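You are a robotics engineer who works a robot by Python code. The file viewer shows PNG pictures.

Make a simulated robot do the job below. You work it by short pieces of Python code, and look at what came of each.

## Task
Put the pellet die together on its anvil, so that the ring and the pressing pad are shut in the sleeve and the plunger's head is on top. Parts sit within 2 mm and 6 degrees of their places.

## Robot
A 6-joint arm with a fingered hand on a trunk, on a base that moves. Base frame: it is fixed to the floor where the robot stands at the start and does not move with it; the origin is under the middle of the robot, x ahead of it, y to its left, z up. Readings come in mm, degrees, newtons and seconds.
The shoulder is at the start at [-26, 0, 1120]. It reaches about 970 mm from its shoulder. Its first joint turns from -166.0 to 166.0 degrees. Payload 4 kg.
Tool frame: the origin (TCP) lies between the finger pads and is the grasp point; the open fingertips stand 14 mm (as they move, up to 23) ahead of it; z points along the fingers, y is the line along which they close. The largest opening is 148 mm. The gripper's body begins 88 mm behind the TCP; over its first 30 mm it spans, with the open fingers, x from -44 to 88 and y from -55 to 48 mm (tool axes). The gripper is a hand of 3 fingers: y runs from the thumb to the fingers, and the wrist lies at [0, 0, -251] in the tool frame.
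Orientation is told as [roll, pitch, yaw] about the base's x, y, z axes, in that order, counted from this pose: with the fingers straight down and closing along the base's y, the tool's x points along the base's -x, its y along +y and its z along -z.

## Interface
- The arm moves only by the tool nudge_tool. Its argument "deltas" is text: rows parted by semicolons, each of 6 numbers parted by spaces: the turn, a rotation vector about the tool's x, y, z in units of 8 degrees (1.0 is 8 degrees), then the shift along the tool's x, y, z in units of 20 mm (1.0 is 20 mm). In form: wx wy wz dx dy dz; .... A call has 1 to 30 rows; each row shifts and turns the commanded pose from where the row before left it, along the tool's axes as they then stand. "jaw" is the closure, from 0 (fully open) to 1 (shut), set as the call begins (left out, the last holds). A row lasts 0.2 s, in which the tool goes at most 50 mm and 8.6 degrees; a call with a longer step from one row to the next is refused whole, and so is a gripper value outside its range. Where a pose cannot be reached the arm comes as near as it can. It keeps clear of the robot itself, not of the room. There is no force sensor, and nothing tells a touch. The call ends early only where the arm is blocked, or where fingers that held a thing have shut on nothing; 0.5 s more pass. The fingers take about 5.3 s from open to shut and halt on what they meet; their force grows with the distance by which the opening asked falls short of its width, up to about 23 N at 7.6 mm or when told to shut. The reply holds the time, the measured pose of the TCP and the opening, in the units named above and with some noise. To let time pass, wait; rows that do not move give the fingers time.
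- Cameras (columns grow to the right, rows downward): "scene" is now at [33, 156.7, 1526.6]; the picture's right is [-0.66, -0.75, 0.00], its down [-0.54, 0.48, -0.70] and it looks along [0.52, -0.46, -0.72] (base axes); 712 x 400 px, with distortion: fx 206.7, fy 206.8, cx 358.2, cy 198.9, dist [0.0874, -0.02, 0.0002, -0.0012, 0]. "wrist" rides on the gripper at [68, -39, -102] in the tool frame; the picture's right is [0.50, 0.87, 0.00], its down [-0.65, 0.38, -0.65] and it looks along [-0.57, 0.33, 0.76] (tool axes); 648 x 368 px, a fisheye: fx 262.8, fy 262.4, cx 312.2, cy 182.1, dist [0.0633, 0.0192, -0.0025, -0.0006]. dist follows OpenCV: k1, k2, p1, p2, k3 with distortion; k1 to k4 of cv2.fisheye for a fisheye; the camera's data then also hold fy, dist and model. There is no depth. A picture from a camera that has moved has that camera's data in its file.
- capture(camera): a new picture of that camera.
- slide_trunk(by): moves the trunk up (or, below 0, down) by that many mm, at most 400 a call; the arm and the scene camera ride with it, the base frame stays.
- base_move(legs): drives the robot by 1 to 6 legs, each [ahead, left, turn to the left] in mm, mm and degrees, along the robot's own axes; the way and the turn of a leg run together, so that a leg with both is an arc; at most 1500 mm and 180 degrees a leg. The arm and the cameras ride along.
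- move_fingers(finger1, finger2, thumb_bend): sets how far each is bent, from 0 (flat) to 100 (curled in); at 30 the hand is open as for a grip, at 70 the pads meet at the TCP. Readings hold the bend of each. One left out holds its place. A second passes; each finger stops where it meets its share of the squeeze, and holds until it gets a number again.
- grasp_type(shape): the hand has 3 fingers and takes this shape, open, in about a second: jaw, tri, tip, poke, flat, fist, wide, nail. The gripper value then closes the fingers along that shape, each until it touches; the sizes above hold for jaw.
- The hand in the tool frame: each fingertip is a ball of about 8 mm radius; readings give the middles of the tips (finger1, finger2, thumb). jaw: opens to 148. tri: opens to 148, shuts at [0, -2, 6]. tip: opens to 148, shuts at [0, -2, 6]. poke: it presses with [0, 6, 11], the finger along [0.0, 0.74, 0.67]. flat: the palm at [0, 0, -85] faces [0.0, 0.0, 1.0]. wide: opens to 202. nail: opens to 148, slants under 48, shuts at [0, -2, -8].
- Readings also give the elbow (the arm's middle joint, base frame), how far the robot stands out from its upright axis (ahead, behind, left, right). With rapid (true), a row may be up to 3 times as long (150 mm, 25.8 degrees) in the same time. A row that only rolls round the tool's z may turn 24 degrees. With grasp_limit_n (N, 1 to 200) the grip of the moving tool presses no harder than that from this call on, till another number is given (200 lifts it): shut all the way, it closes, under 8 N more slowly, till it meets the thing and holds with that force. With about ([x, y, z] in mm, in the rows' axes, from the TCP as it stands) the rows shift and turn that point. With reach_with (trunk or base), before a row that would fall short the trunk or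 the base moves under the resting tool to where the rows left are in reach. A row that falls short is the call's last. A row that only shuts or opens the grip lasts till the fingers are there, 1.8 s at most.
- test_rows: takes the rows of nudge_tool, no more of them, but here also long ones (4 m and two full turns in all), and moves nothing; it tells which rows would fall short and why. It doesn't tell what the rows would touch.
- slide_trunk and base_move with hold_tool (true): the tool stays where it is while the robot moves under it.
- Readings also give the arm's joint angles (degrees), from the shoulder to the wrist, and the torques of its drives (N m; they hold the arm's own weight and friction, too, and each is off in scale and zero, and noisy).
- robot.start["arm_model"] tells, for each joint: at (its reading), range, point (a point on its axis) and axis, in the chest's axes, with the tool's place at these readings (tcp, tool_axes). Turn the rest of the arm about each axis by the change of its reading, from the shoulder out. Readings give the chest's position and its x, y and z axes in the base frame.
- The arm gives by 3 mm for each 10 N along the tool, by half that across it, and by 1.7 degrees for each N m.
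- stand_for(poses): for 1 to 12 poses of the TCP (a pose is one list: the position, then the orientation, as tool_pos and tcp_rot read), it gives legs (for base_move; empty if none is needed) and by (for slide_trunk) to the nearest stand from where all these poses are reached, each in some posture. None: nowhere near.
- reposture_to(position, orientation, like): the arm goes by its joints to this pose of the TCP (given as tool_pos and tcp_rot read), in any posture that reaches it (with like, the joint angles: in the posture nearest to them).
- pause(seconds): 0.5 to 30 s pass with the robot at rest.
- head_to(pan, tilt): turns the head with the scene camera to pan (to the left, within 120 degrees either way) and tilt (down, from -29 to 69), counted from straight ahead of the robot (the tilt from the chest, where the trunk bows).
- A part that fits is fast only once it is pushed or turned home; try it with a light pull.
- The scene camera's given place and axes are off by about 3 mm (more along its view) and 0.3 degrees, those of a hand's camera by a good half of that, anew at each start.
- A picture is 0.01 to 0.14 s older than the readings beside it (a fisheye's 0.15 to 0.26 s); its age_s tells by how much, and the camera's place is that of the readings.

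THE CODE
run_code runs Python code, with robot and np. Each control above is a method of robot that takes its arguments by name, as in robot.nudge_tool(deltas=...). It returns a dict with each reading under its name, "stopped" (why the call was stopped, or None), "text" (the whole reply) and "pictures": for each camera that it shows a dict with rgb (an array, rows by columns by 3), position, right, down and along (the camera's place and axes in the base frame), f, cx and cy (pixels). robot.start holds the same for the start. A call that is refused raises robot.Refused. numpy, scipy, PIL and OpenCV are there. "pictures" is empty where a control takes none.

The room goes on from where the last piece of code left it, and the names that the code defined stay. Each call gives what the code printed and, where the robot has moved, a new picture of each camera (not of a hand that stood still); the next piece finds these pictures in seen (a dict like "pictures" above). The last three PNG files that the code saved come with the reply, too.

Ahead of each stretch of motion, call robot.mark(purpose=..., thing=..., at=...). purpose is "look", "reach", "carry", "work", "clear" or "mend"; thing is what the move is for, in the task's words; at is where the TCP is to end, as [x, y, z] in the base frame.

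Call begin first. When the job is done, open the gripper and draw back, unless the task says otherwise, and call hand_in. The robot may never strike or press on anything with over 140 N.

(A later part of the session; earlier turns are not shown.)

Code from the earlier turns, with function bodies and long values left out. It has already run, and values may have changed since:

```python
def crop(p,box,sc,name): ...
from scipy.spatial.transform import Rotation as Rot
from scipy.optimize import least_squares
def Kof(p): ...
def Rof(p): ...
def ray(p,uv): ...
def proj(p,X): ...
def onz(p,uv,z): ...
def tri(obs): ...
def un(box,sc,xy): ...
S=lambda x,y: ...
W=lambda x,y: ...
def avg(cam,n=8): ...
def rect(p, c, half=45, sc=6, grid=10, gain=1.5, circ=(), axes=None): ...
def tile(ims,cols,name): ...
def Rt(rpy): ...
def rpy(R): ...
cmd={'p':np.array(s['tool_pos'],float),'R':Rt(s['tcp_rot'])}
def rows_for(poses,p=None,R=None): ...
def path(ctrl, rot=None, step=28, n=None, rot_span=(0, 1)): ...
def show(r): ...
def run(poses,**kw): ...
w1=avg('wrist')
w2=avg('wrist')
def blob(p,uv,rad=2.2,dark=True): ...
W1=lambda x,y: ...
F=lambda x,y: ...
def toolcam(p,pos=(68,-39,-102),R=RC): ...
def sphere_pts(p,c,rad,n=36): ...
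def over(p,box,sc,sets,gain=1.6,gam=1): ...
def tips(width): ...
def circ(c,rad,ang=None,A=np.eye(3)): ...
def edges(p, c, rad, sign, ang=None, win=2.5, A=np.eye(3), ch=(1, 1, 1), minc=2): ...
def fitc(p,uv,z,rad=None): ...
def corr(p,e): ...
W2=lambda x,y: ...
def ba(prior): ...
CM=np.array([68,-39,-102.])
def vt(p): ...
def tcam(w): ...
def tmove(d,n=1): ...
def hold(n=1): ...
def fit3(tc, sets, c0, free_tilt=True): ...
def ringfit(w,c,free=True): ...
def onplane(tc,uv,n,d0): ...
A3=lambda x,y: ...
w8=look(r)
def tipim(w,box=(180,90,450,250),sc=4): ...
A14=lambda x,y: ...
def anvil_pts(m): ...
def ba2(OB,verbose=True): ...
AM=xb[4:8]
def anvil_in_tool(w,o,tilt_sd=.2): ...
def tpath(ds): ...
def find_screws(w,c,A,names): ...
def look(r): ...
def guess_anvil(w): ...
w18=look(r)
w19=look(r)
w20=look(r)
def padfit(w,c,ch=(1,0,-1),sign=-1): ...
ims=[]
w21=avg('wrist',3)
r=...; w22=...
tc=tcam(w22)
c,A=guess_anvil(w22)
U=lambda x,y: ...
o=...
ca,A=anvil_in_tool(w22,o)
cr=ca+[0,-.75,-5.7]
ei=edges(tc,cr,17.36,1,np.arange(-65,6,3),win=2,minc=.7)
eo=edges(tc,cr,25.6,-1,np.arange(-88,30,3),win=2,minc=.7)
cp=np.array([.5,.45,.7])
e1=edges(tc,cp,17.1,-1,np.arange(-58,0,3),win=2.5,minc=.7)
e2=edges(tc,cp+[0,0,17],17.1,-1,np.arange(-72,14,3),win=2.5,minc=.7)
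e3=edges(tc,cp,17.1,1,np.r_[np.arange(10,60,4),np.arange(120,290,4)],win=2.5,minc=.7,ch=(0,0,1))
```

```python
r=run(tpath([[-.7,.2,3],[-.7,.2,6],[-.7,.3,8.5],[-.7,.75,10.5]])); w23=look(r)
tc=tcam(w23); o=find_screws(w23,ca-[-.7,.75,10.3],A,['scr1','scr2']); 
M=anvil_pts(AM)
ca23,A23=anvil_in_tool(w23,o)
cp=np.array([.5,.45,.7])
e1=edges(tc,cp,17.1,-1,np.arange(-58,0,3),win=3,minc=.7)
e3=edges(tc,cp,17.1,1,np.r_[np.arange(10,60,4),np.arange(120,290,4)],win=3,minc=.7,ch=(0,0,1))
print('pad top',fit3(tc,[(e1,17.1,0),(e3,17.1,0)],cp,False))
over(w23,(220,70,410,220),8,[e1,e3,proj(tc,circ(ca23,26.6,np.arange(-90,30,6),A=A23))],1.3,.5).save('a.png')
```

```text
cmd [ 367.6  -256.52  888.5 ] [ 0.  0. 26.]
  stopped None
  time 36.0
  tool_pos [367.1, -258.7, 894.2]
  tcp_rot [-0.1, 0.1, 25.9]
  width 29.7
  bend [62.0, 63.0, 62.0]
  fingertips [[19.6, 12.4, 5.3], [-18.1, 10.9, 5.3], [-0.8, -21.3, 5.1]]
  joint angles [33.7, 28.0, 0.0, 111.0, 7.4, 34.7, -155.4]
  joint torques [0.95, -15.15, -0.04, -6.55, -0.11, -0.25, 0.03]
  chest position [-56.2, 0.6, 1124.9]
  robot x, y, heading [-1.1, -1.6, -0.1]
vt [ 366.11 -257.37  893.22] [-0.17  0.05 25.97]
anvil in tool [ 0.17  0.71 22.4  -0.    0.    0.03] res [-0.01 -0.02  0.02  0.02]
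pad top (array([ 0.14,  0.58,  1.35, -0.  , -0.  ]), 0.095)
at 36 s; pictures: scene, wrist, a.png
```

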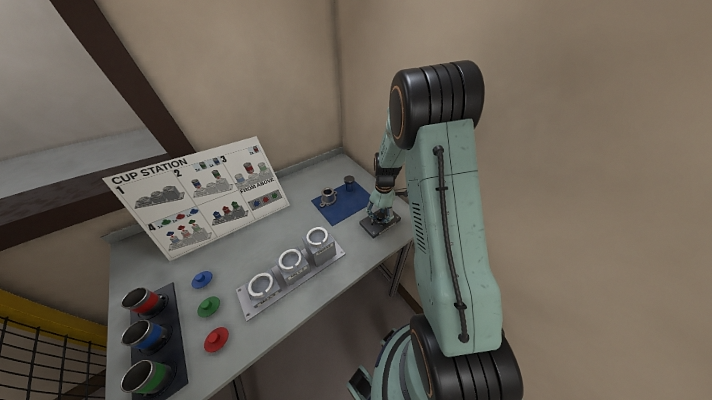

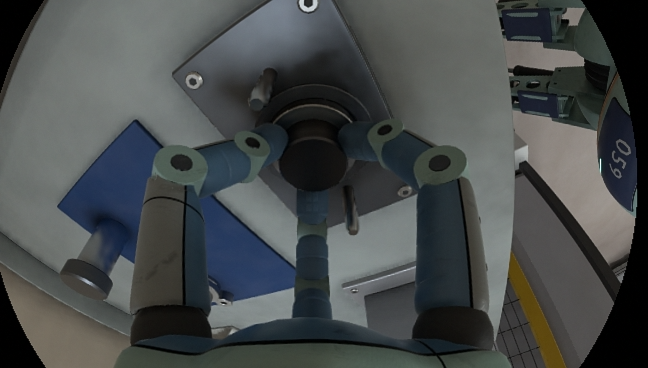

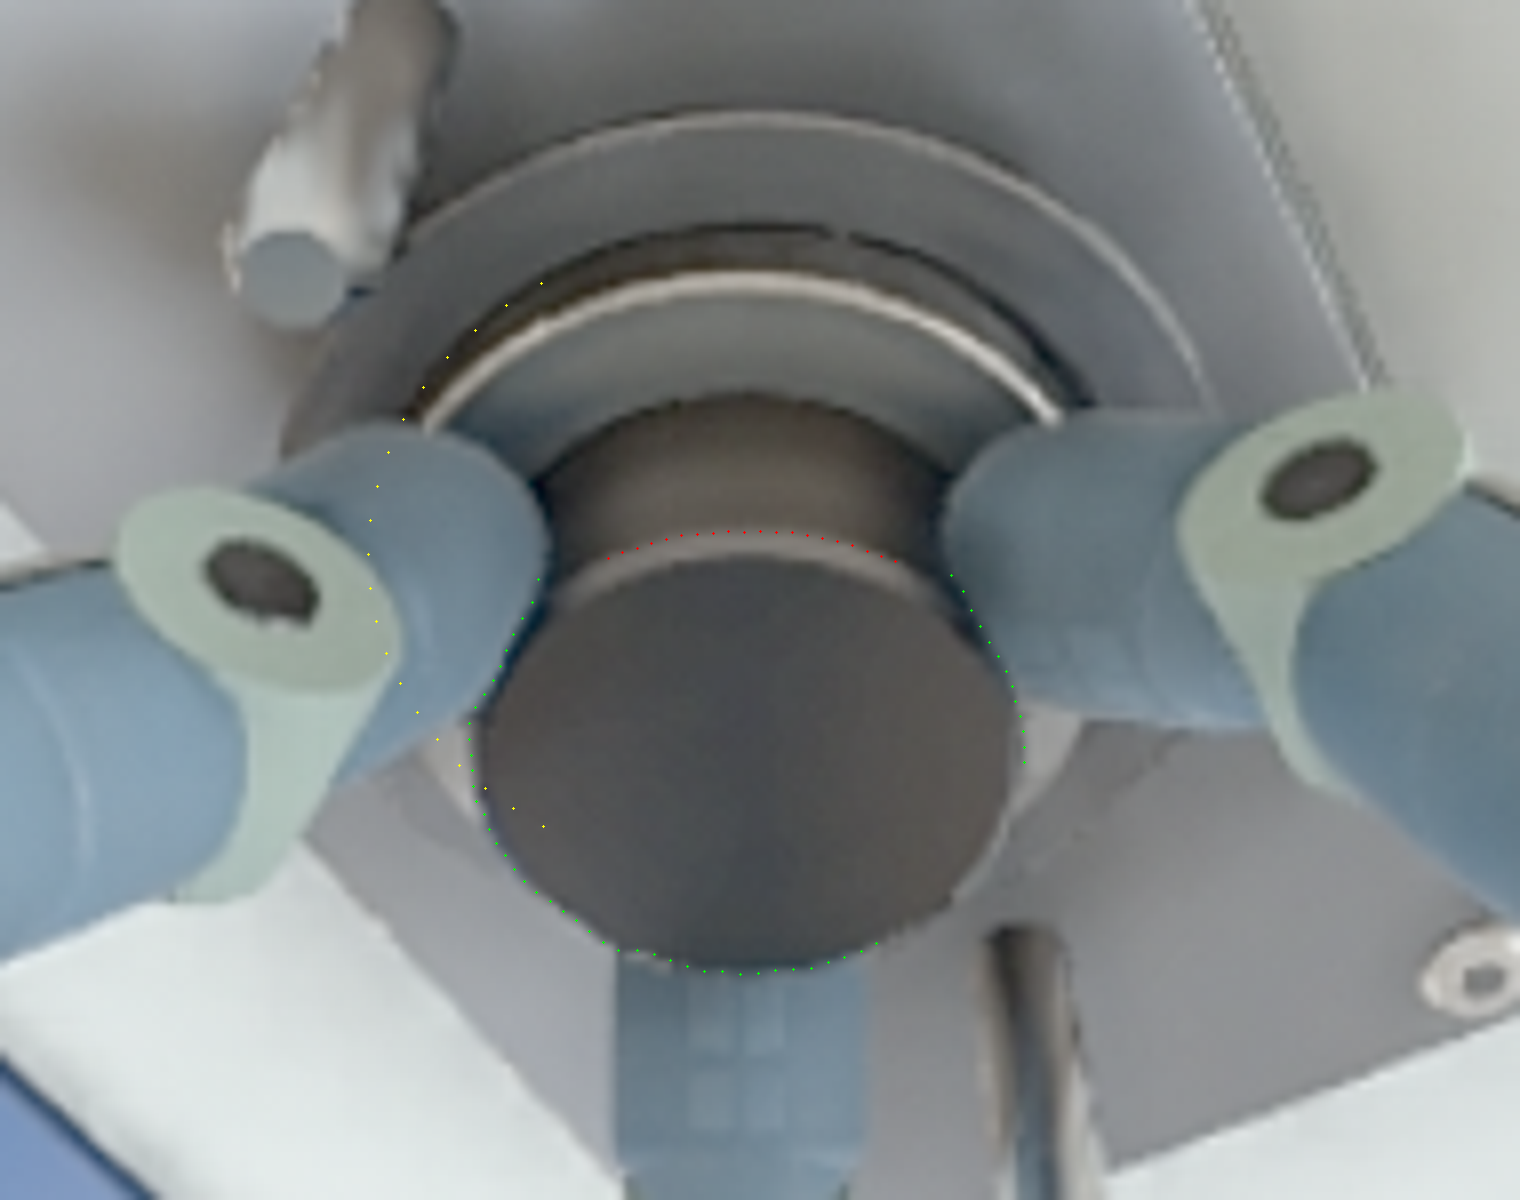

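```python
w24=avg('wrist',16); w24['r']=r; tc=tcam(w24)
U=lambda x,y:un((220,70),8,(x,y))
o=find_screws(w24,ca23,A23,['scr1','scr2','scr4']); o['pin2']=U(294,272); print(o)
ca24,A24=anvil_in_tool(w24,o)
o2=dict(o); del o2['scr1']; anvil_in_tool(w24,o2)
cr=ca24+[0,-.75,-5.7]
eo=edges(tc,cr,25.6,-1,np.arange(-88,30,3),win=2,minc=.7)
print('ring',fitc(tc,eo,cr[2],25.6))
cr[:2]=fitc(tc,eo,cr[2],25.6)[0]
print(proj(tc,circ(cr,17.36,[-30])),proj(tc,circ([.55,.35,18.1],17.1,[-30])))
for v in range(110,124): print(v,w22['rgbf'][v,309:318].mean().round(1),w24['rgbf'][v,309:318].mean().round(1))
tile([over(w22,(220,90,410,220),7,[],1.3,.5),over(w24,(220,90,410,220),7,[proj(tc,circ(cr,17.36,np.arange(-90,30,12)))],1.3,.5)],1,'a.png')
over(w24,(170,0,450,250),5.5,[list(o.values()),[proj(tc,ca24+A24@M[k])[0] for k in M]],1.3,.6).save('b.png')
s24=avg('scene'); over(s24,(350,185,415,245),16,[],1.3,.6).save('c.png')
```

```text
{'scr1': array([307.91,   2.85]), 'scr2': array([192.33,  81.42]), 'scr4': array([405.18, 192.73]), 'pin2': (256.3125, 103.5625)}
anvil in tool [ 0.39  1.02 22.25  0.26 -0.02 -0.08] res [ 0.53 -0.06  0.23  0.45 -0.11 -0.09 -0.56 -0.24]
anvil in tool [ 0.59  1.06 21.92  0.33  0.07  0.06] res [ 0.22  0.13  0.06  0.15 -0.18 -0.18]
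ring (array([ 0.58, -0.06]), 0.04, 36)
[[312.41 118.65]] [[313.08 118.12]]
110 21.7 31.1
111 21.0 30.2
112 22.2 29.2
113 23.8 27.7
114 7.9 25.9
115 0.8 24.6
116 0.1 23.7
117 0.7 23.5
118 10.2 18.0
119 21.0 9.1
120 19.9 7.3
121 19.1 8.7
122 18.5 9.8
123 18.9 10.9
at 36 s; pictures: a.png, b.png, c.png
```

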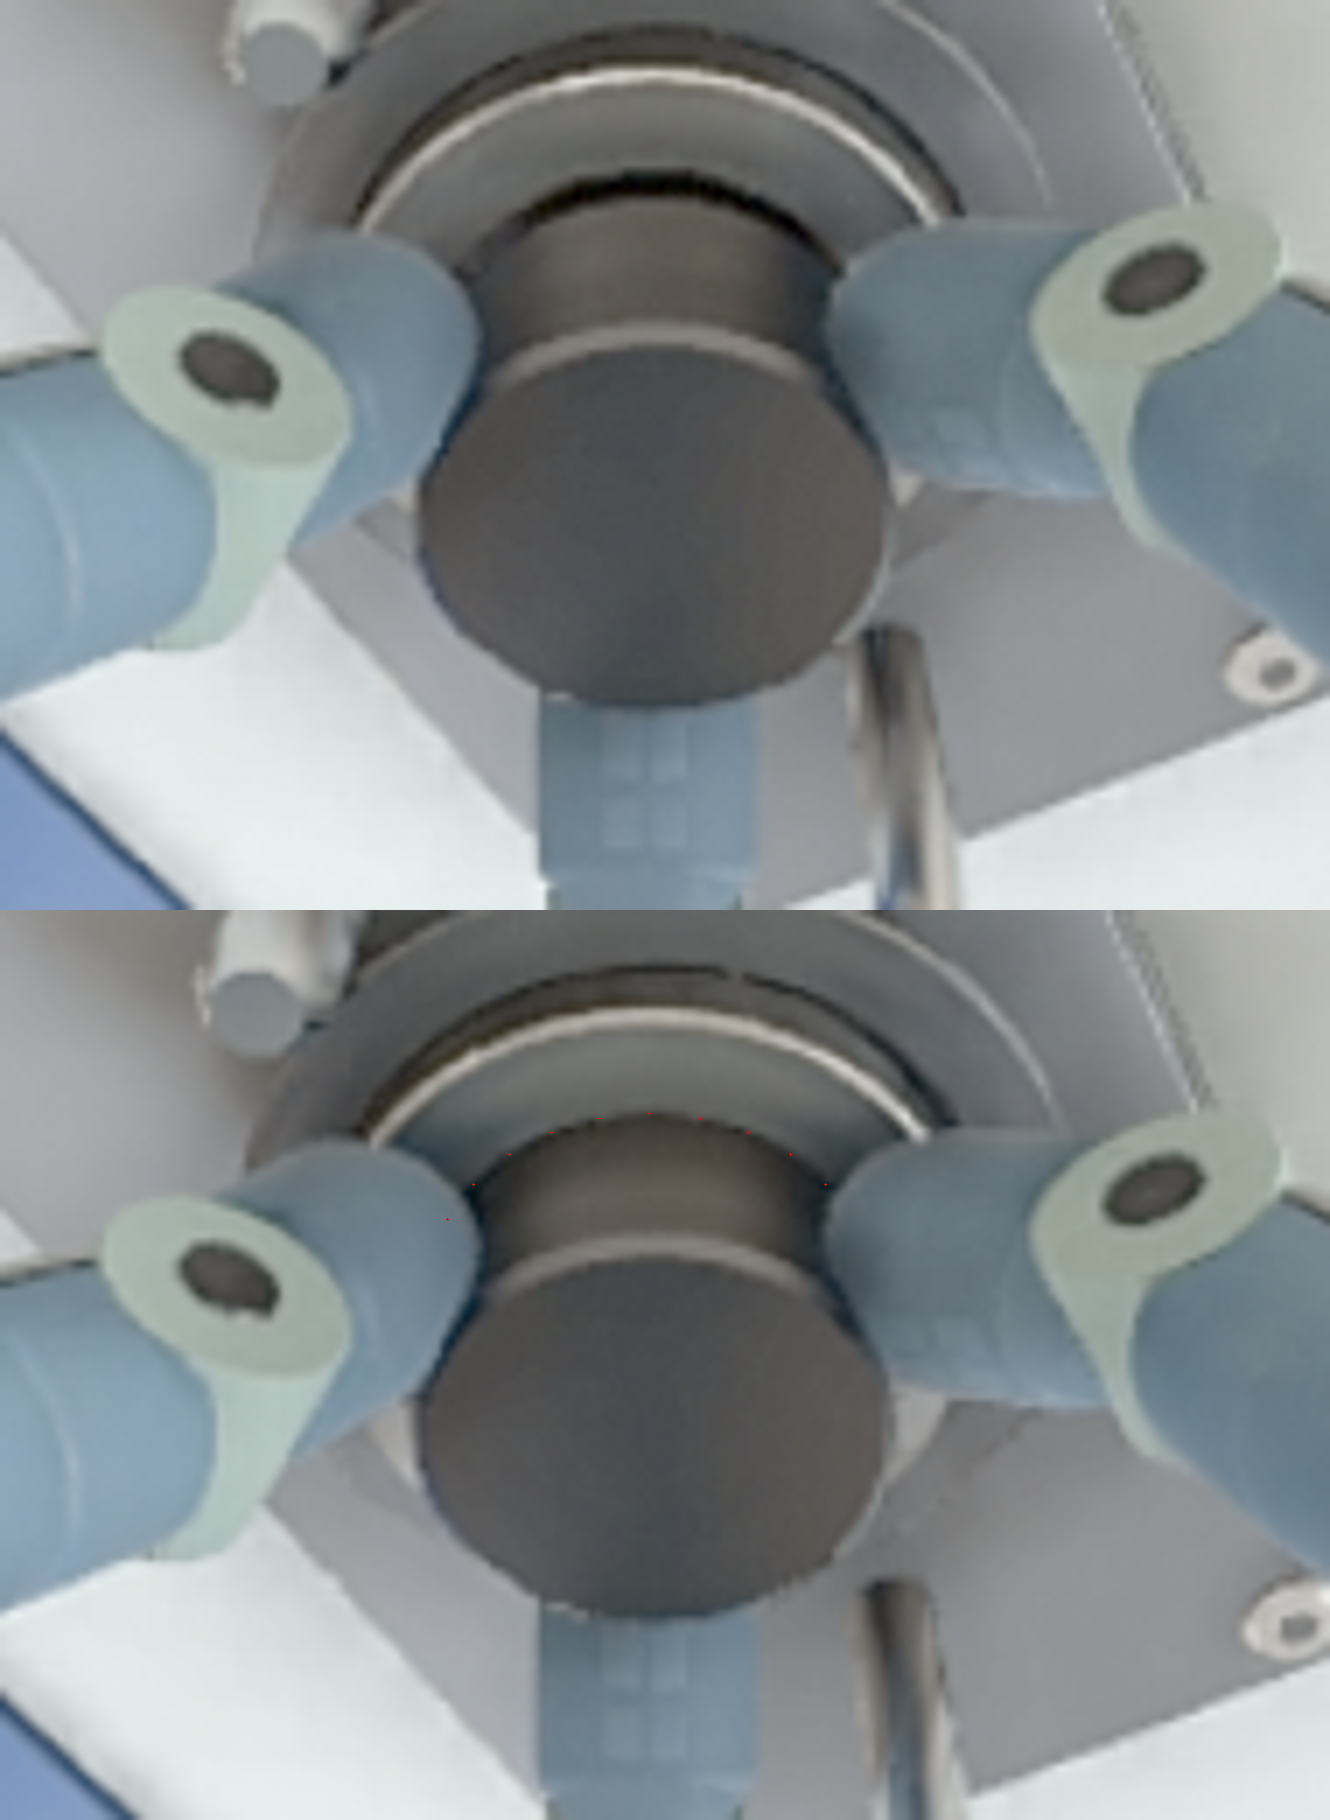

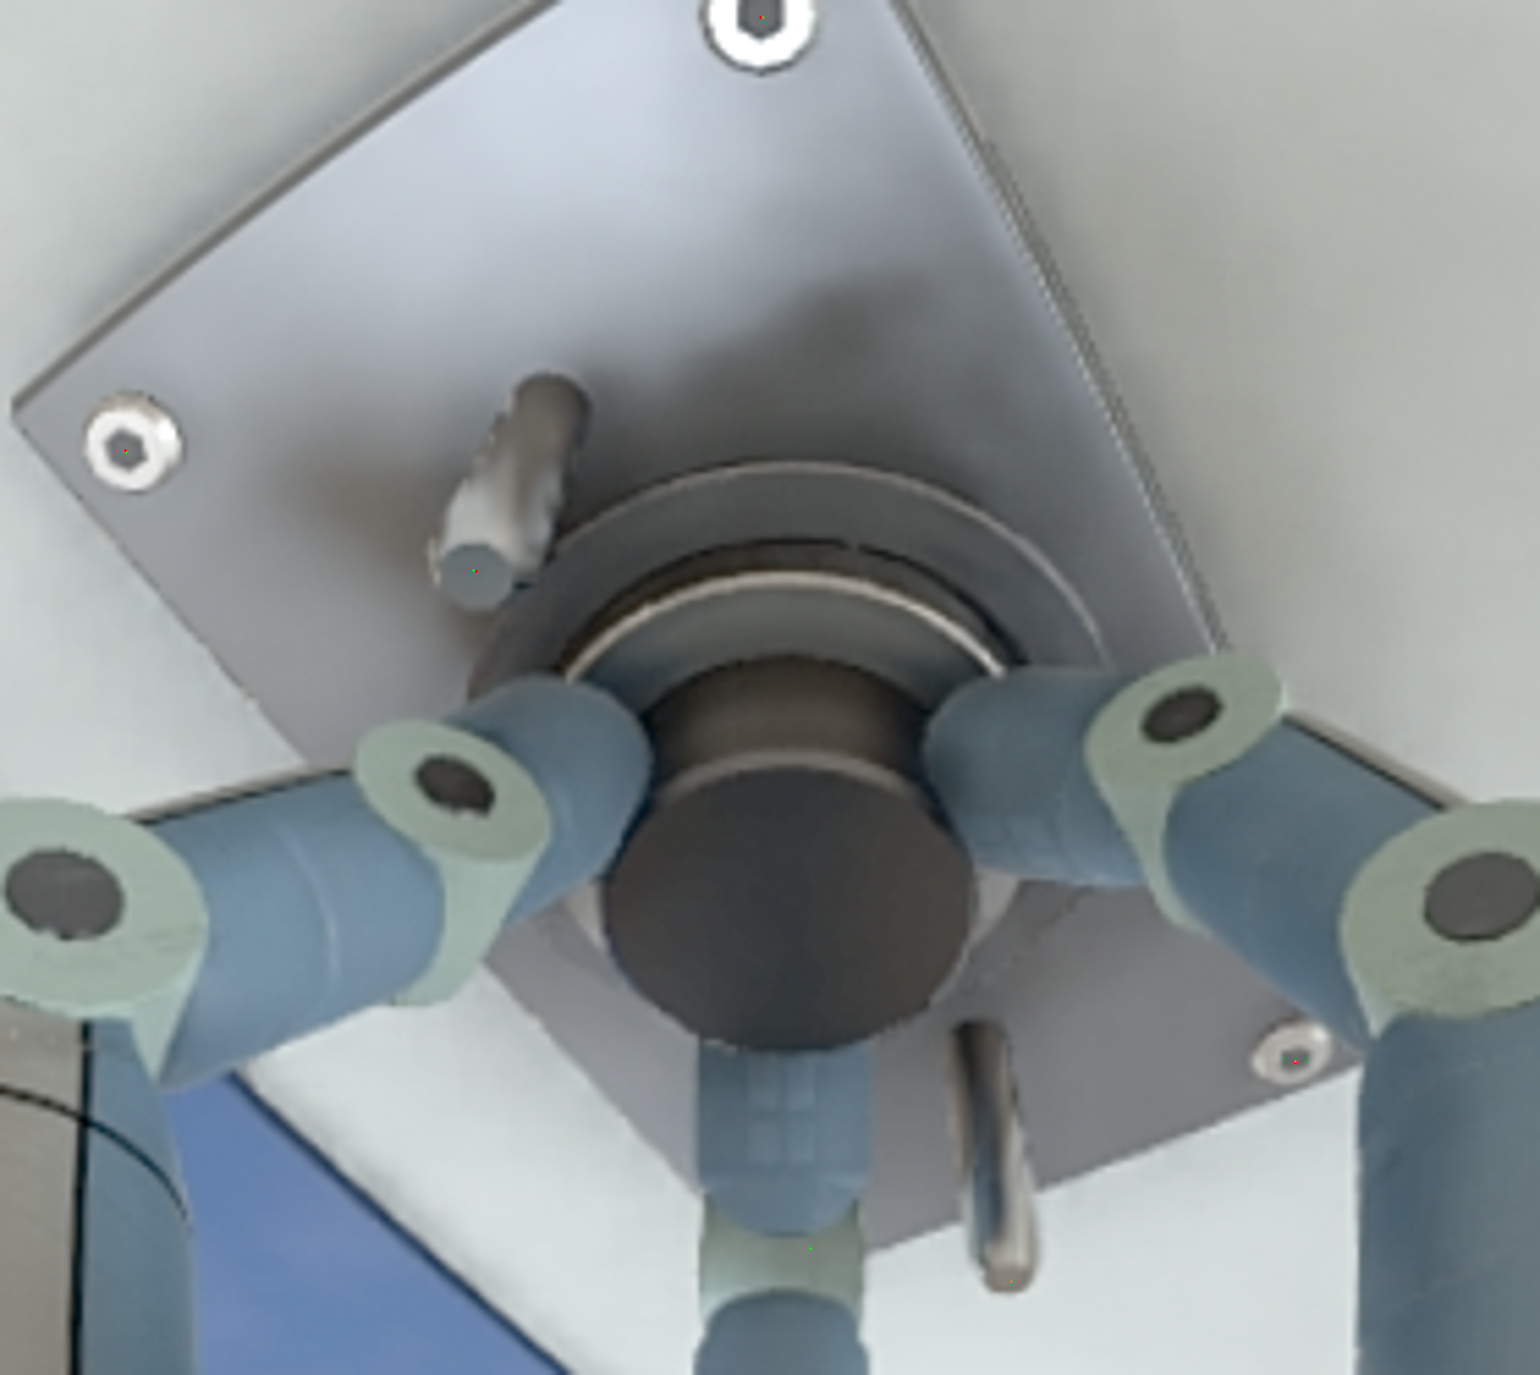

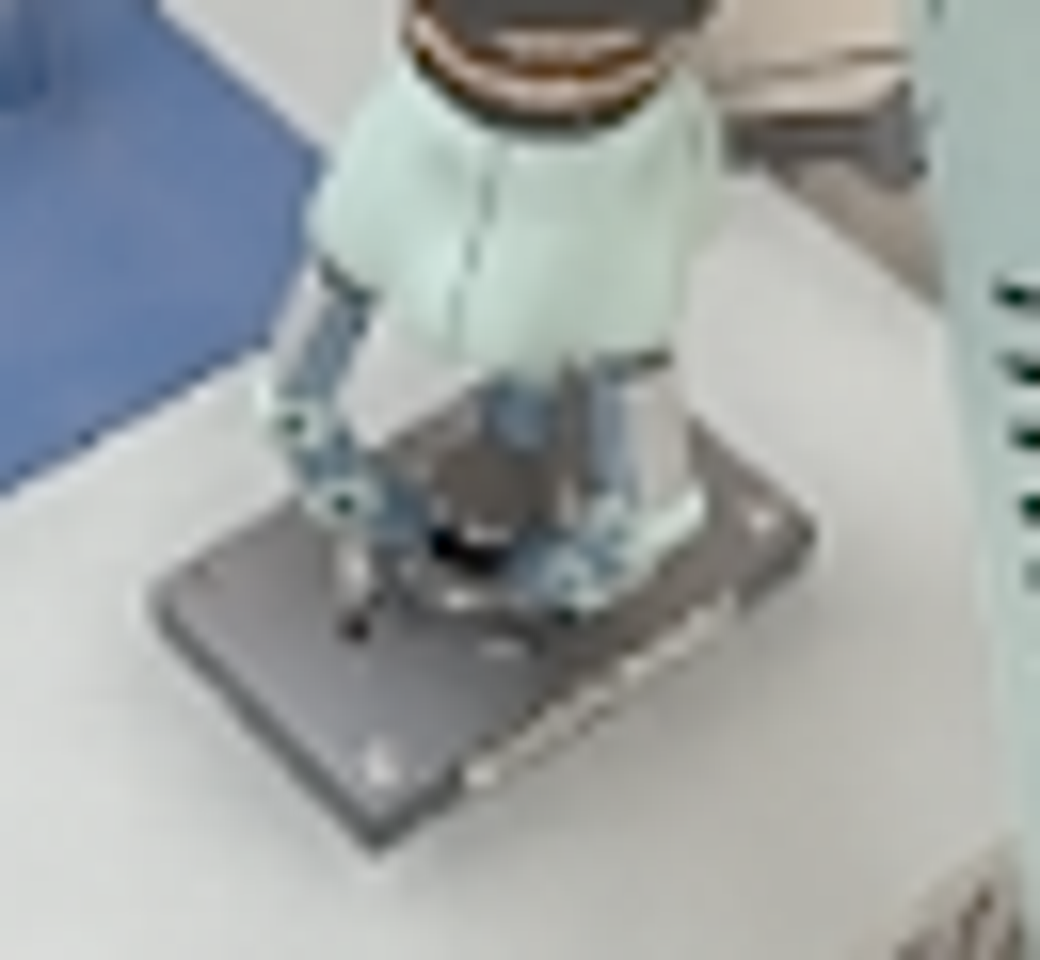

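```python
robot.mark(purpose='clear',thing='pressing pad',at=[367,-257,894])
r=run(tpath([[0,0,-3.0],[0,0,-3.3]]),jaw=0.70); w25=look(r)
tc=tcam(w25); o=find_screws(w25,ca24+[0,0,.5],A24,['scr1','scr2','scr4']); ca25,A25=anvil_in_tool(w25,o)
cp=ca25+[0,-.5,-16.3]
for win in(7,3):
    e1=edges(tc,cp,17.1,-1,np.arange(-58,0,3),win=win,minc=.7)
    e3=edges(tc,cp,17.1,1,np.r_[np.arange(30,60,4),np.arange(120,260,4)],win=win,minc=.7,ch=(0,0,1))
    x=fit3(tc,[(e1,17.1,0),(e3,17.1,0)],cp,False); cp=x[0][:3]
print('pad top',x,cp-ca25)
over(w25,(220,70,410,220),8,[e1,e3],1.3,.5).save('a.png')
```

```text
cmd [ 367.6  -256.52  891.8 ] [ 0.  0. 26.]
  stopped None
  time 36.9
  tool_pos [367.3, -258.6, 894.4]
  tcp_rot [0.0, 0.1, 25.9]
  width 43.4
  bend [58.0, 59.0, 59.0]
  fingertips [[26.8, 15.5, 7.2], [-25.1, 15.3, 5.7], [0.3, -30.2, 6.0]]
  joint angles [33.7, 27.9, 0.0, 111.0, 7.6, 34.8, -155.5]
  joint torques [1.58, -19.84, -0.02, -7.74, -0.05, -0.08, -0.11]
  chest position [-55.8, 0.3, 1124.8]
  robot x, y, heading [-1.1, -1.6, -0.1]
vt [ 366.28 -257.27  893.52] [-0.12 -0.   25.95]
anvil in tool [ 0.39  0.79 22.38 -0.03  0.01 -0.06] res [ 0.04 -0.24  0.12  0.21 -0.2   0.05]
pad top (array([-0.02, -0.19,  6.68,  0.  ,  0.  ]), 0.085) [ -0.4   -0.98 -15.7 ]
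at 37 s; pictures: scene, wrist, a.png
```

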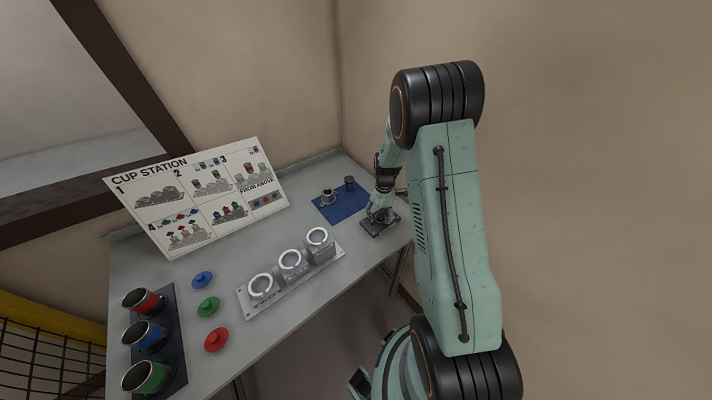

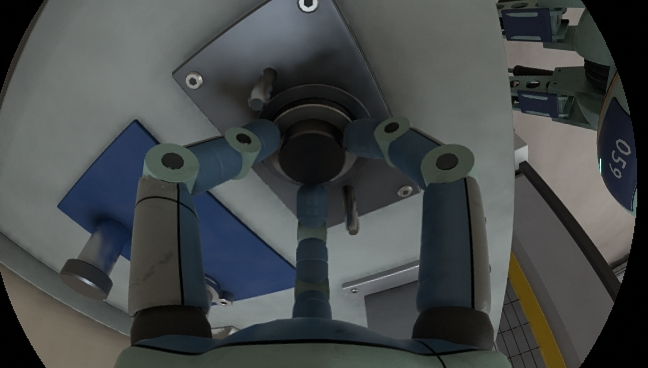

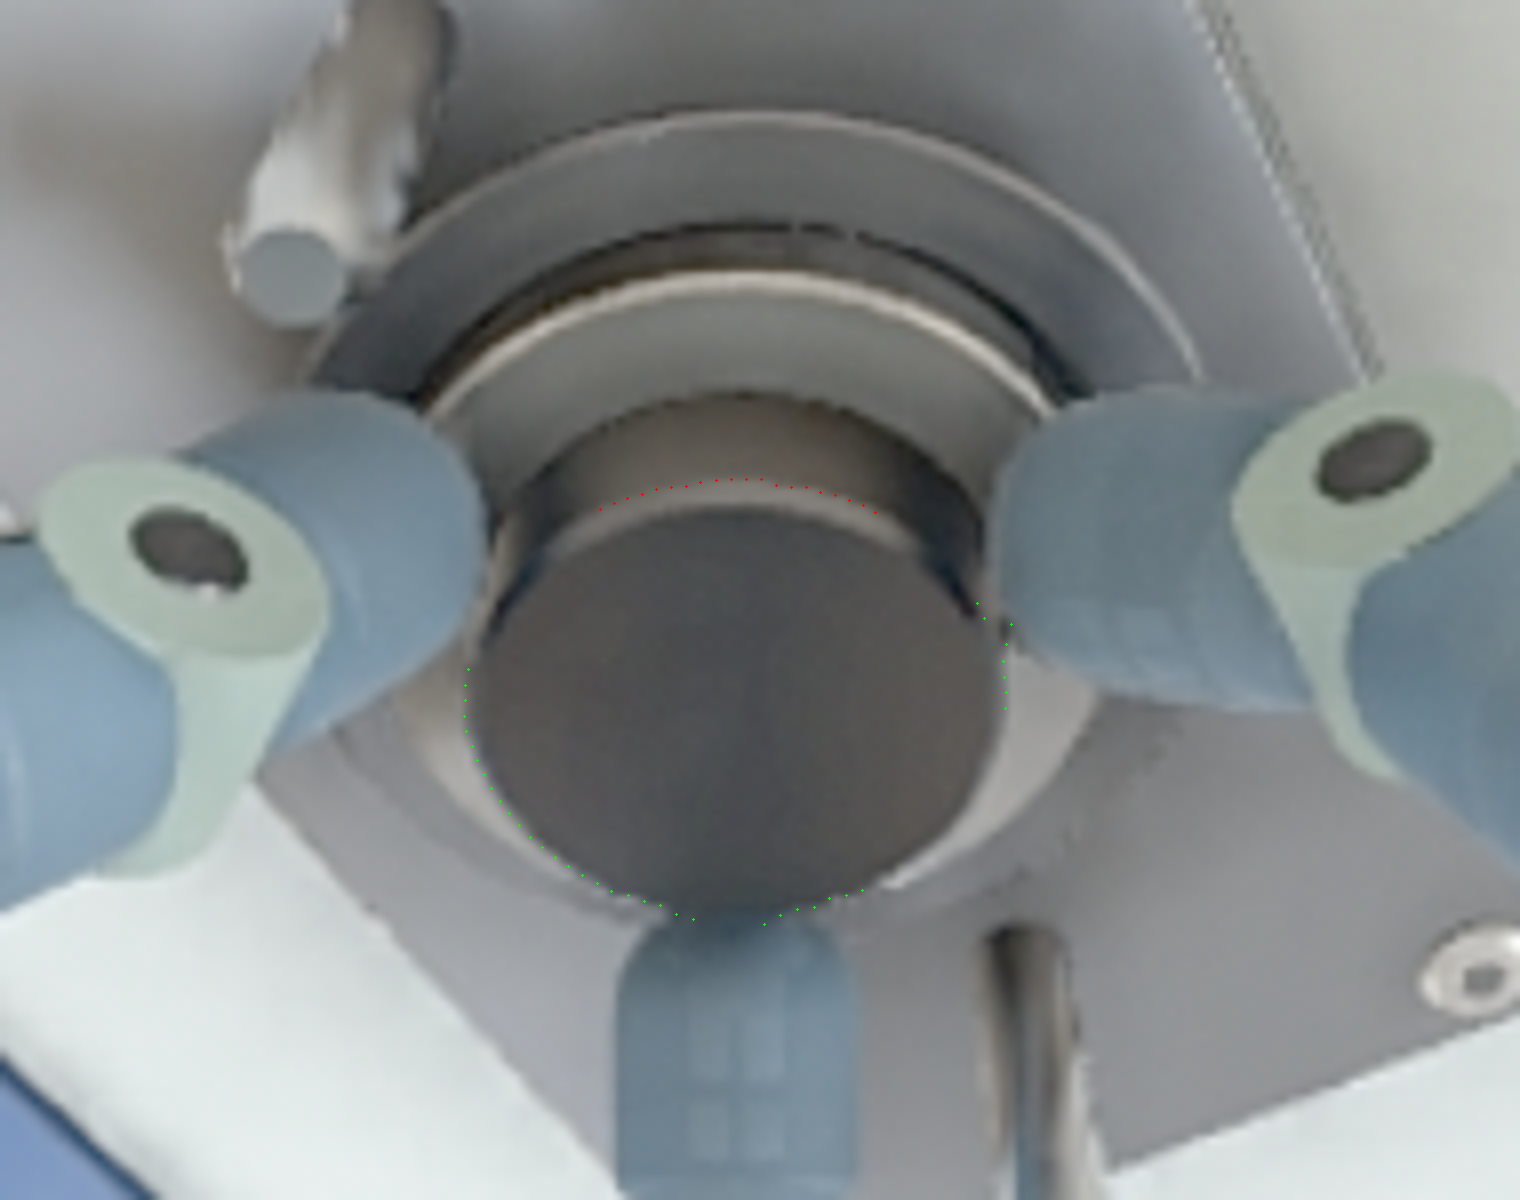

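```python
L1=[(w1,blob(w1,un((180,135),8,(626,896)),3)),(w2,blob(w2,F(840,637),3.3)),(w8,blob(w8,un((150,60),4.5,(845,989)),3.6)),(w18,blob(w18,un((115,105),7,(921,640)),6.5)),(w20,blob(w20,(239,227),7))]
L2=[(w1,blob(w1,un((180,135),8,(212,720)),3.3)),(w2,blob(w2,F(660,551),5)),(w8,blob(w8,un((150,60),4.5,(505,843)),5.5)),(w18,blob(w18,un((115,105),7,(171,208)),7)),(w20,blob(w20,(116,160),7.5))]
l1,e1_=tri(L1);l2,e2_=tri(L2); print(l1,e1_,l2,e2_)
d=l1-l2; print('centre',(l1+l2)/2,'span',np.linalg.norm(d),'dir',np.degrees(np.arctan2(d[1],d[0])))
for (w,a),(_,b) in zip(L1,L2):
    for z in(868.5,):
        p,q=onz(w,a,z)[0],onz(w,b,z)[0]; d=p-q; print((p+q)/2,np.linalg.norm(d),np.degrees(np.arctan2(d[1],d[0])))
sc=(l1+l2)/2
ims=[]
for w in(w1,w2,w18,w20):
    u,v=proj(w,sc+[0,0,12])[0].round().astype(int); h=80 if w is w18 or w is w20 else 50
    ims.append(over(w,(u-h,v-h,u+h,v+h),360/h,[proj(w,circ([sc[0],sc[1],910],26)),proj(w,circ([sc[0],sc[1],910],17.5)),proj(w,circ(sc,33)),proj(w,circ([sc[0],sc[1],853.3],33))],1.3,.6))
tile(ims,2,'a.png')
```

```text
[ 590.48 -125.85  865.54] [1.3, 0.2, 0.5, 0.6, 0.5] [ 614.38 -210.17  865.7 ] [1.3, 0.5, 0.5, 0.5, 0.4]
centre [ 602.43 -168.01  865.62] span 87.63906300948706 dir 105.8250675896547
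[ 600.63 -168.82  868.5 ] 86.48974047502642 105.77926465331018
[ 600.26 -171.44  868.5 ] 86.01872078968267 106.20245296123491
[ 598.94 -172.65  868.5 ] 85.08152907317604 105.94398947407244
[ 599.36 -169.47  868.5 ] 85.5936079255483 105.99019886843165
[ 598.54 -168.86  868.5 ] 85.4200094155675 105.76015262856961
at 37 s; pictures: a.png
```

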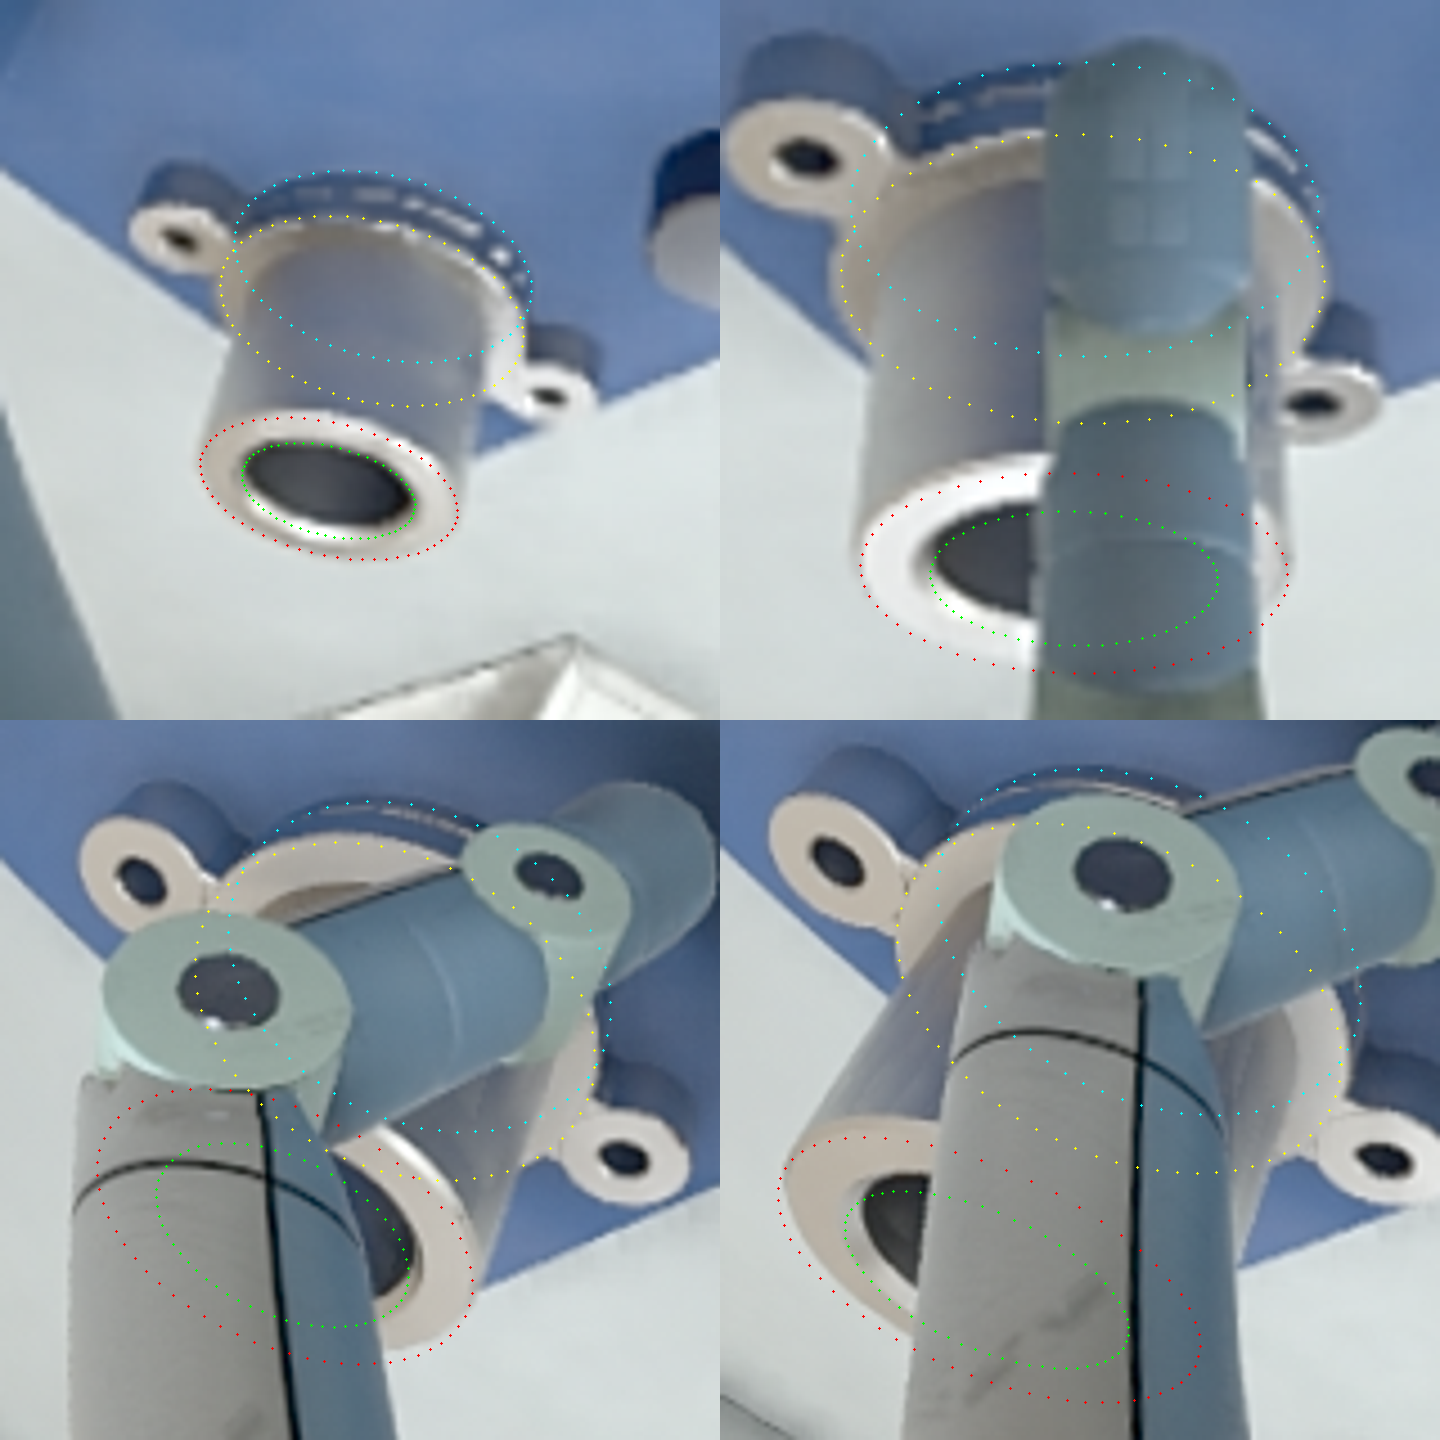

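```python
robot.mark(purpose='reach',thing='sleeve',at=[602,-168,903])
P=path([[367.6,-256.5,950],[375,-254,975],[500,-207,960],[598,-170,965],[602.4,-168,934]],[0,0,46],step=30,rot_span=(.25,1))
for q,Q in P: print(q,rpy(Q))
t=robot.test_rows(deltas=rows_for(P))['text']; print(t)
if 'every row' in t:
    r=run(P,jaw=0.52,grasp_limit_n=200); w26=look(r)
    tc=tcam(w26); p,R=vt(w26); c=R.T@(np.array([602.4,-168,907.5])-p); print(c)
    over(w26,(210,50,420,230),7.5,[proj(tc,circ(c,26.5)),proj(tc,circ(c,17.5)),proj(tc,circ(c+[0,0,42],33.5))],1.3,.6).save('a.png')
```

```text
[ 367.76 -256.46  902.17] [ 0.  0. 26.]
[ 369.32 -255.89  917.56] [ 0.  0. 26.]
[ 376.62 -253.18  935.55] [ 0.  0. 26.]
[ 393.84 -246.76  949.33] [ 0.  0. 26.]
[ 416.91 -238.13  956.67] [ 0.    0.   27.72]
[ 442.41 -228.56  960.16] [ 0.    0.   30.16]
[ 468.9  -218.6   961.42] [ 0.    0.   32.67]
[ 495.4  -208.62  961.19] [ 0.    0.   35.18]
[ 521.08 -198.94  959.86] [ 0.    0.   37.61]
[ 545.08 -189.88  957.55] [ 0.   0.  39.9]
[ 566.54 -181.75  954.18] [ 0.    0.   41.95]
[ 584.47 -174.94  949.43] [ 0.    0.   43.71]
[ 597.37 -170.    942.56] [ 0.    0.   45.08]
[ 602.4 -168.   934. ] [ 0.  0. 46.]
every row is in reach
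fingertips at the last pose, as now bent (base frame): [[572.0, -178.0, 930.0], [609.0, -141.0, 930.0], [624.0, -190.0, 930.0]]
cmd [ 602.4 -168.   934. ] [ 0.  0. 46.]
  stopped None
  time 40.2
  tool_pos [603.0, -168.8, 936.7]
  tcp_rot [0.0, -0.1, 46.0]
  width 70.4
  bend [51.0, 51.0, 51.0]
  fingertips [[37.8, 21.7, 6.9], [-37.3, 22.3, 5.9], [-0.3, -42.7, 6.0]]
  joint angles [15.4, 46.5, 0.0, 62.8, 2.5, 63.1, -152.3]
  joint torques [1.49, -27.36, -0.08, -10.6, -0.06, -0.05, -0.09]
  chest position [-55.8, 0.4, 1124.8]
  robot x, y, heading [-1.1, -1.6, -0.1]
vt [ 602.79 -167.6   935.58] [-0.02 -0.16 46.01]
[ 0.64  0.01 28.08]
at 40 s; pictures: scene, wrist, a.png
```

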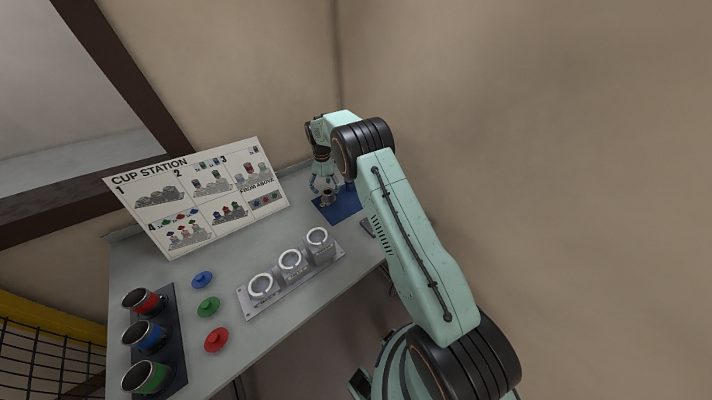

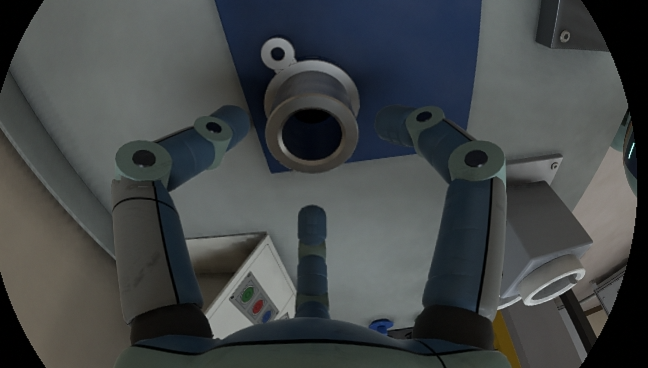

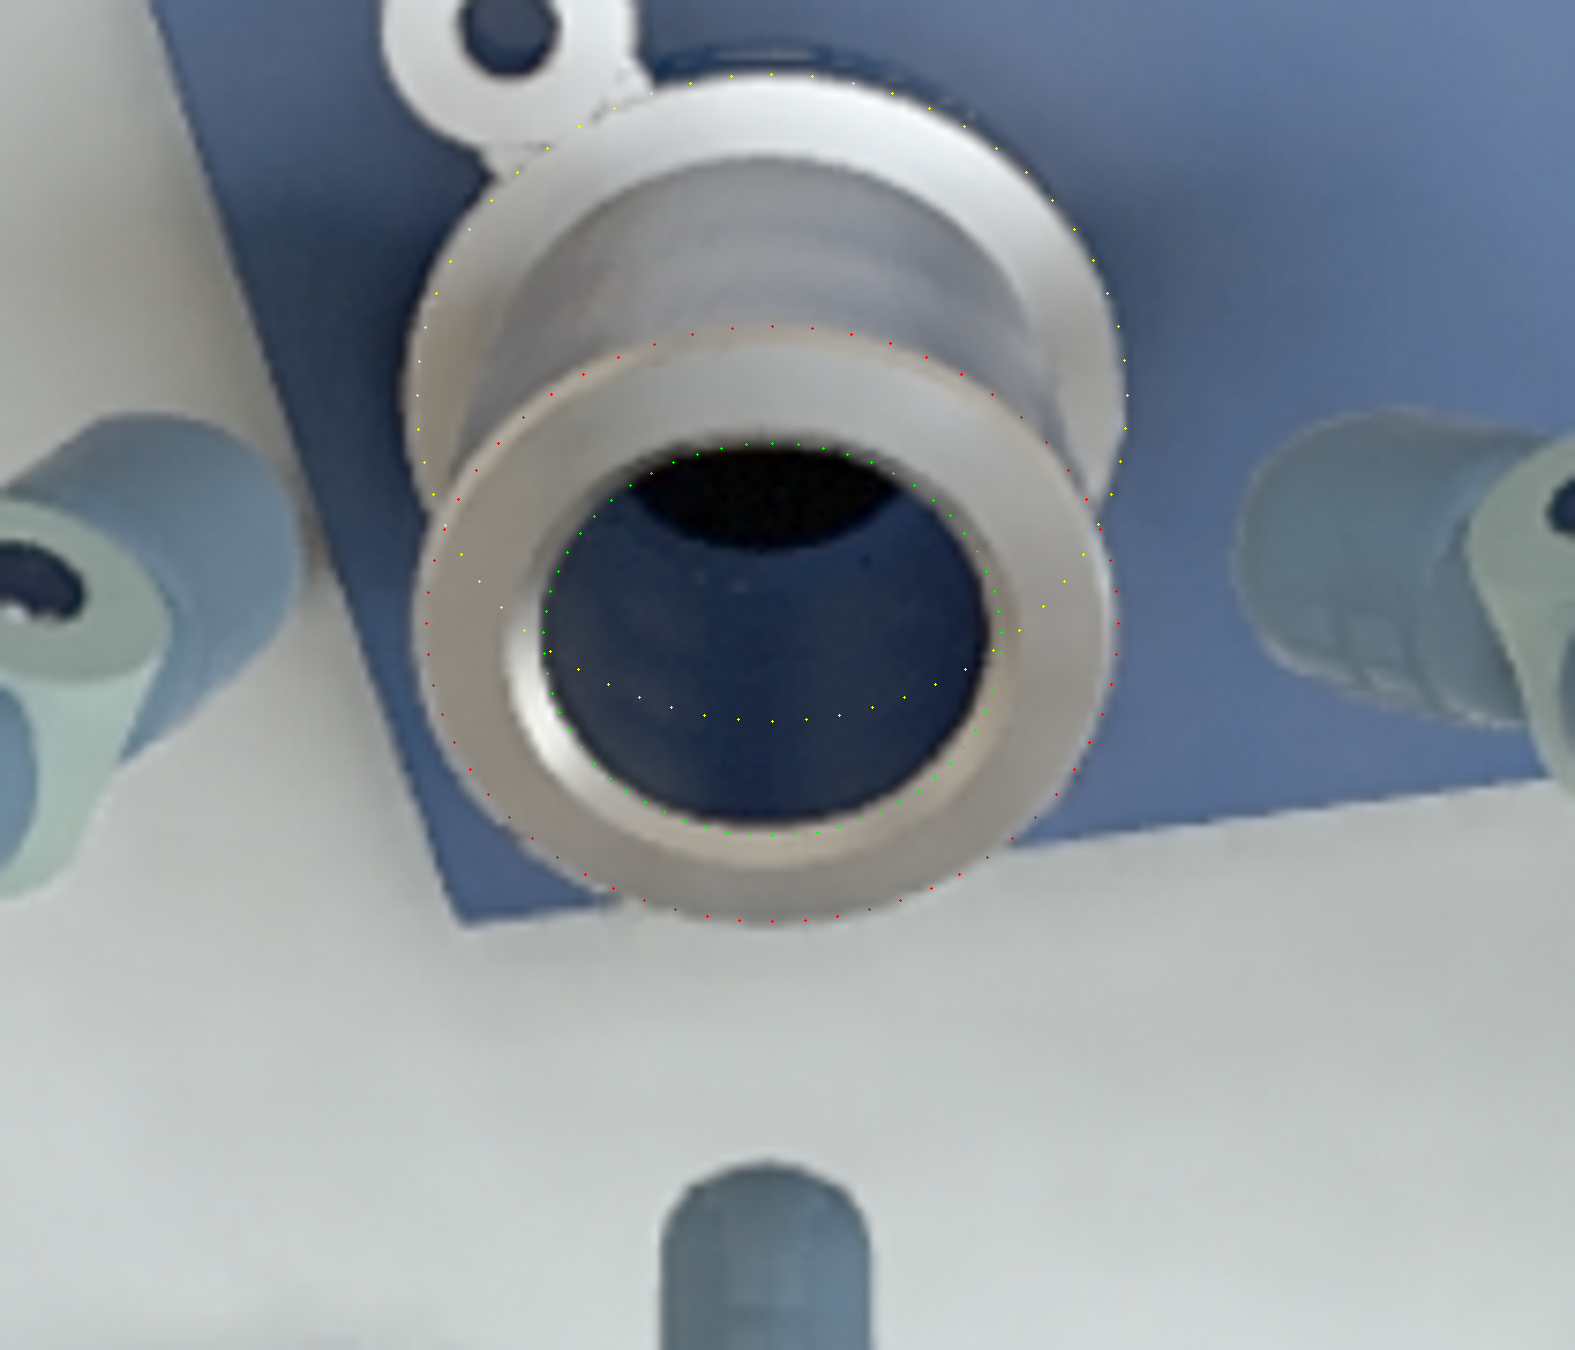

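```python
def sleeve_edges(w,c,A,ang,m,win=3):
    # c: centre of the flange top; ang: direction of the near lug
    tc=tcam(w); ax=A[:,2]; lug=c+A@np.array([np.cos(np.radians(ang)),np.sin(np.radians(ang)),0])*m['L']
    return dict(bore=edges(tc,c-ax*m['hb'],m['rb'],1,np.arange(50,250,5),win=win,A=A,minc=1),
      top=edges(tc,c-ax*m['ht'],m['rt'],0,np.r_[np.arange(65,130,4),np.arange(172,236,4)],win=win,A=A,minc=1),
      fl=edges(tc,c,m['rf'],0,np.r_[np.arange(ang+16,ang+75,3),np.arange(ang-40,ang-15,3)],win=win,A=A,minc=1),
      ju=edges(tc,c,m['rj'],0,np.arange(-70,10,3),win=win,A=A,minc=1),
      hole=edges(tc,lug,m['rh'],0,np.arange(0,360,15),win=min(win,3),A=A,minc=1),
      lug=edges(tc,lug,m['rl'],0,np.arange(ang-120,ang+121,8),win=win,A=A,minc=1))
def sleeve_res(w,Ed,c,A,ang,m):
    tc=tcam(w); ax=A[:,2]; lug=c+A@np.array([np.cos(np.radians(ang)),np.sin(np.radians(ang)),0])*m['L']; o=[]
    for k,cc,rad in(('bore',c-ax*m['hb'],m['rb']),('top',c-ax*m['ht'],m['rt']),('fl',c,m['rf']),('ju',c,m['rj']),('hole',lug,m['rh']),('lug',lug,m['rl'])):
        if len(Ed.get(k,[]))==0: continue
        d=ray(tc,Ed[k]); t=((cc-CM)@ax)/(d@ax); o.append(np.linalg.norm(CM+d*t[:,None]-cc,axis=1)-rad)
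    return np.concatenate(o)
SM=dict(L=44,hb=40,rb=17.4,ht=41.5,rt=26.7,rf=34,rj=27,rh=4.3,rl=11)
r=run(path([cmd['p']+cmd['R']@np.array([.3,-.5,35.])],step=15),jaw=0.57); w27=look(r)
r=run(hold(1),jaw=1); w28=look(r)
E26=sleeve_edges(w26,np.array([.3,-.5,70]),np.eye(3),-60,SM); E27=sleeve_edges(w27,np.array([0,0,35.]),np.eye(3),-60,SM)
ks=list(SM)
def res(x):
    m=dict(zip(ks,x[9:])); A=Rot.from_rotvec(np.radians([x[7],x[8],0])).as_matrix()
    return np.r_[sleeve_res(w26,E26,x[:3],A,x[6],m),sleeve_res(w27,E27,x[3:6],A,x[6],m),(x[2]-70)*1,(x[2]-x[5]-35)*1,x[7:9]*1]
f=least_squares(res,np.r_[.3,-.5,70,0,0,35,-60,0,0,[SM[k] for k in ks]],loss='soft_l1',f_scale=.15); print(f.x[:9],dict(zip(ks,f.x[9:].round(2))),np.median(np.abs(f.fun)))
SM=dict(zip(ks,f.x[9:]))
def sleevefit(w,x0,wins=(4,2.5,2),skip=()):
    x=np.array(x0,float); AA=lambda x:Rot.from_rotvec(np.radians([x[4],x[5],0])).as_matrix()
    for win in wins:
        Ed=sleeve_edges(w,x[:3],AA(x),x[3],SM,win)
        for k in skip: Ed[k]=np.zeros((0,2))
        f=least_squares(lambda x:sleeve_res(w,Ed,x[:3],AA(x),x[3],SM),x,loss='cauchy',f_scale=.2); x=f.x
    print('sleeve',x,np.median(np.abs(f.fun)).round(3)); return x,AA(x),Ed
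x27=sleevefit(w27,[0,0,35,-60,0,0]); x28=sleevefit(w28,[0,0.5,35,-60,0,0],(7,4,2.5,2))
tile([over(w27,(220,45,410,235),5,list(x27[2].values()),1.3,.6),over(w28,(220,45,410,235),5,list(x28[2].values()),1.3,.6)],2,'a.png')
```

```text
cmd [ 602.55 -168.56  899.  ] [ 0.  0. 46.]
  stopped None
  time 41.4
  tool_pos [601.8, -169.8, 901.8]
  tcp_rot [0.0, -0.1, 46.0]
  width 63.7
  bend [53.0, 53.0, 53.0]
  fingertips [[33.7, 20.8, 5.7], [-34.2, 20.1, 5.8], [0.5, -39.4, 5.5]]
  joint angles [15.4, 49.0, 0.0, 63.9, 2.6, 59.4, -152.4]
  joint torques [1.18, -27.98, 0.05, -10.23, -0.13, -0.09, -0.01]
  chest position [-55.9, 0.3, 1124.8]
  robot x, y, heading [-1.1, -1.6, -0.1]
vt [ 603.52 -165.65  901.33] [ 0.06 -0.08 45.91]
cmd [ 602.55 -168.56  899.  ] [ 0.  0. 46.]
  stopped None
  time 42.6
  tool_pos [602.1, -169.7, 901.5]
  tcp_rot [0.0, -0.1, 46.0]
  width 48.4
  bend [57.0, 58.0, 57.0]
  fingertips [[27.8, 17.6, 5.3], [-25.8, 15.0, 4.7], [0.3, -30.3, 6.3]]
  joint angles [15.4, 49.0, 0.0, 64.0, 2.5, 59.3, -152.4]
  joint torques [1.45, -27.78, -0.11, -10.69, -0.27, 0.05, -0.04]
  chest position [-55.6, 0.3, 1124.8]
  robot x, y, heading [-1.1, -1.6, -0.1]
vt [ 603.88 -165.63  901.09] [ 0.03 -0.06 45.88]
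[ -0.37  -0.37  70.01  -0.45   0.25  35.78 -59.44   0.22  -0.06] {'L': np.float64(44.22), 'hb': np.float64(40.12), 'rb': np.float64(17.46), 'ht': np.float64(40.79), 'rt': np.float64(27.26), 'rf': np.float64(34.08), 'rj': np.float64(26.97), 'rh': np.float64(4.51), 'rl': np.float64(10.66)} 0.06778322242101353
sleeve [ -0.45   0.25  35.81 -59.44   0.27  -0.05] 0.061
sleeve [ -0.23   0.16  34.08 -59.4    0.17  -0.05] 0.068
at 43 s; pictures: scene, wrist, a.png
```

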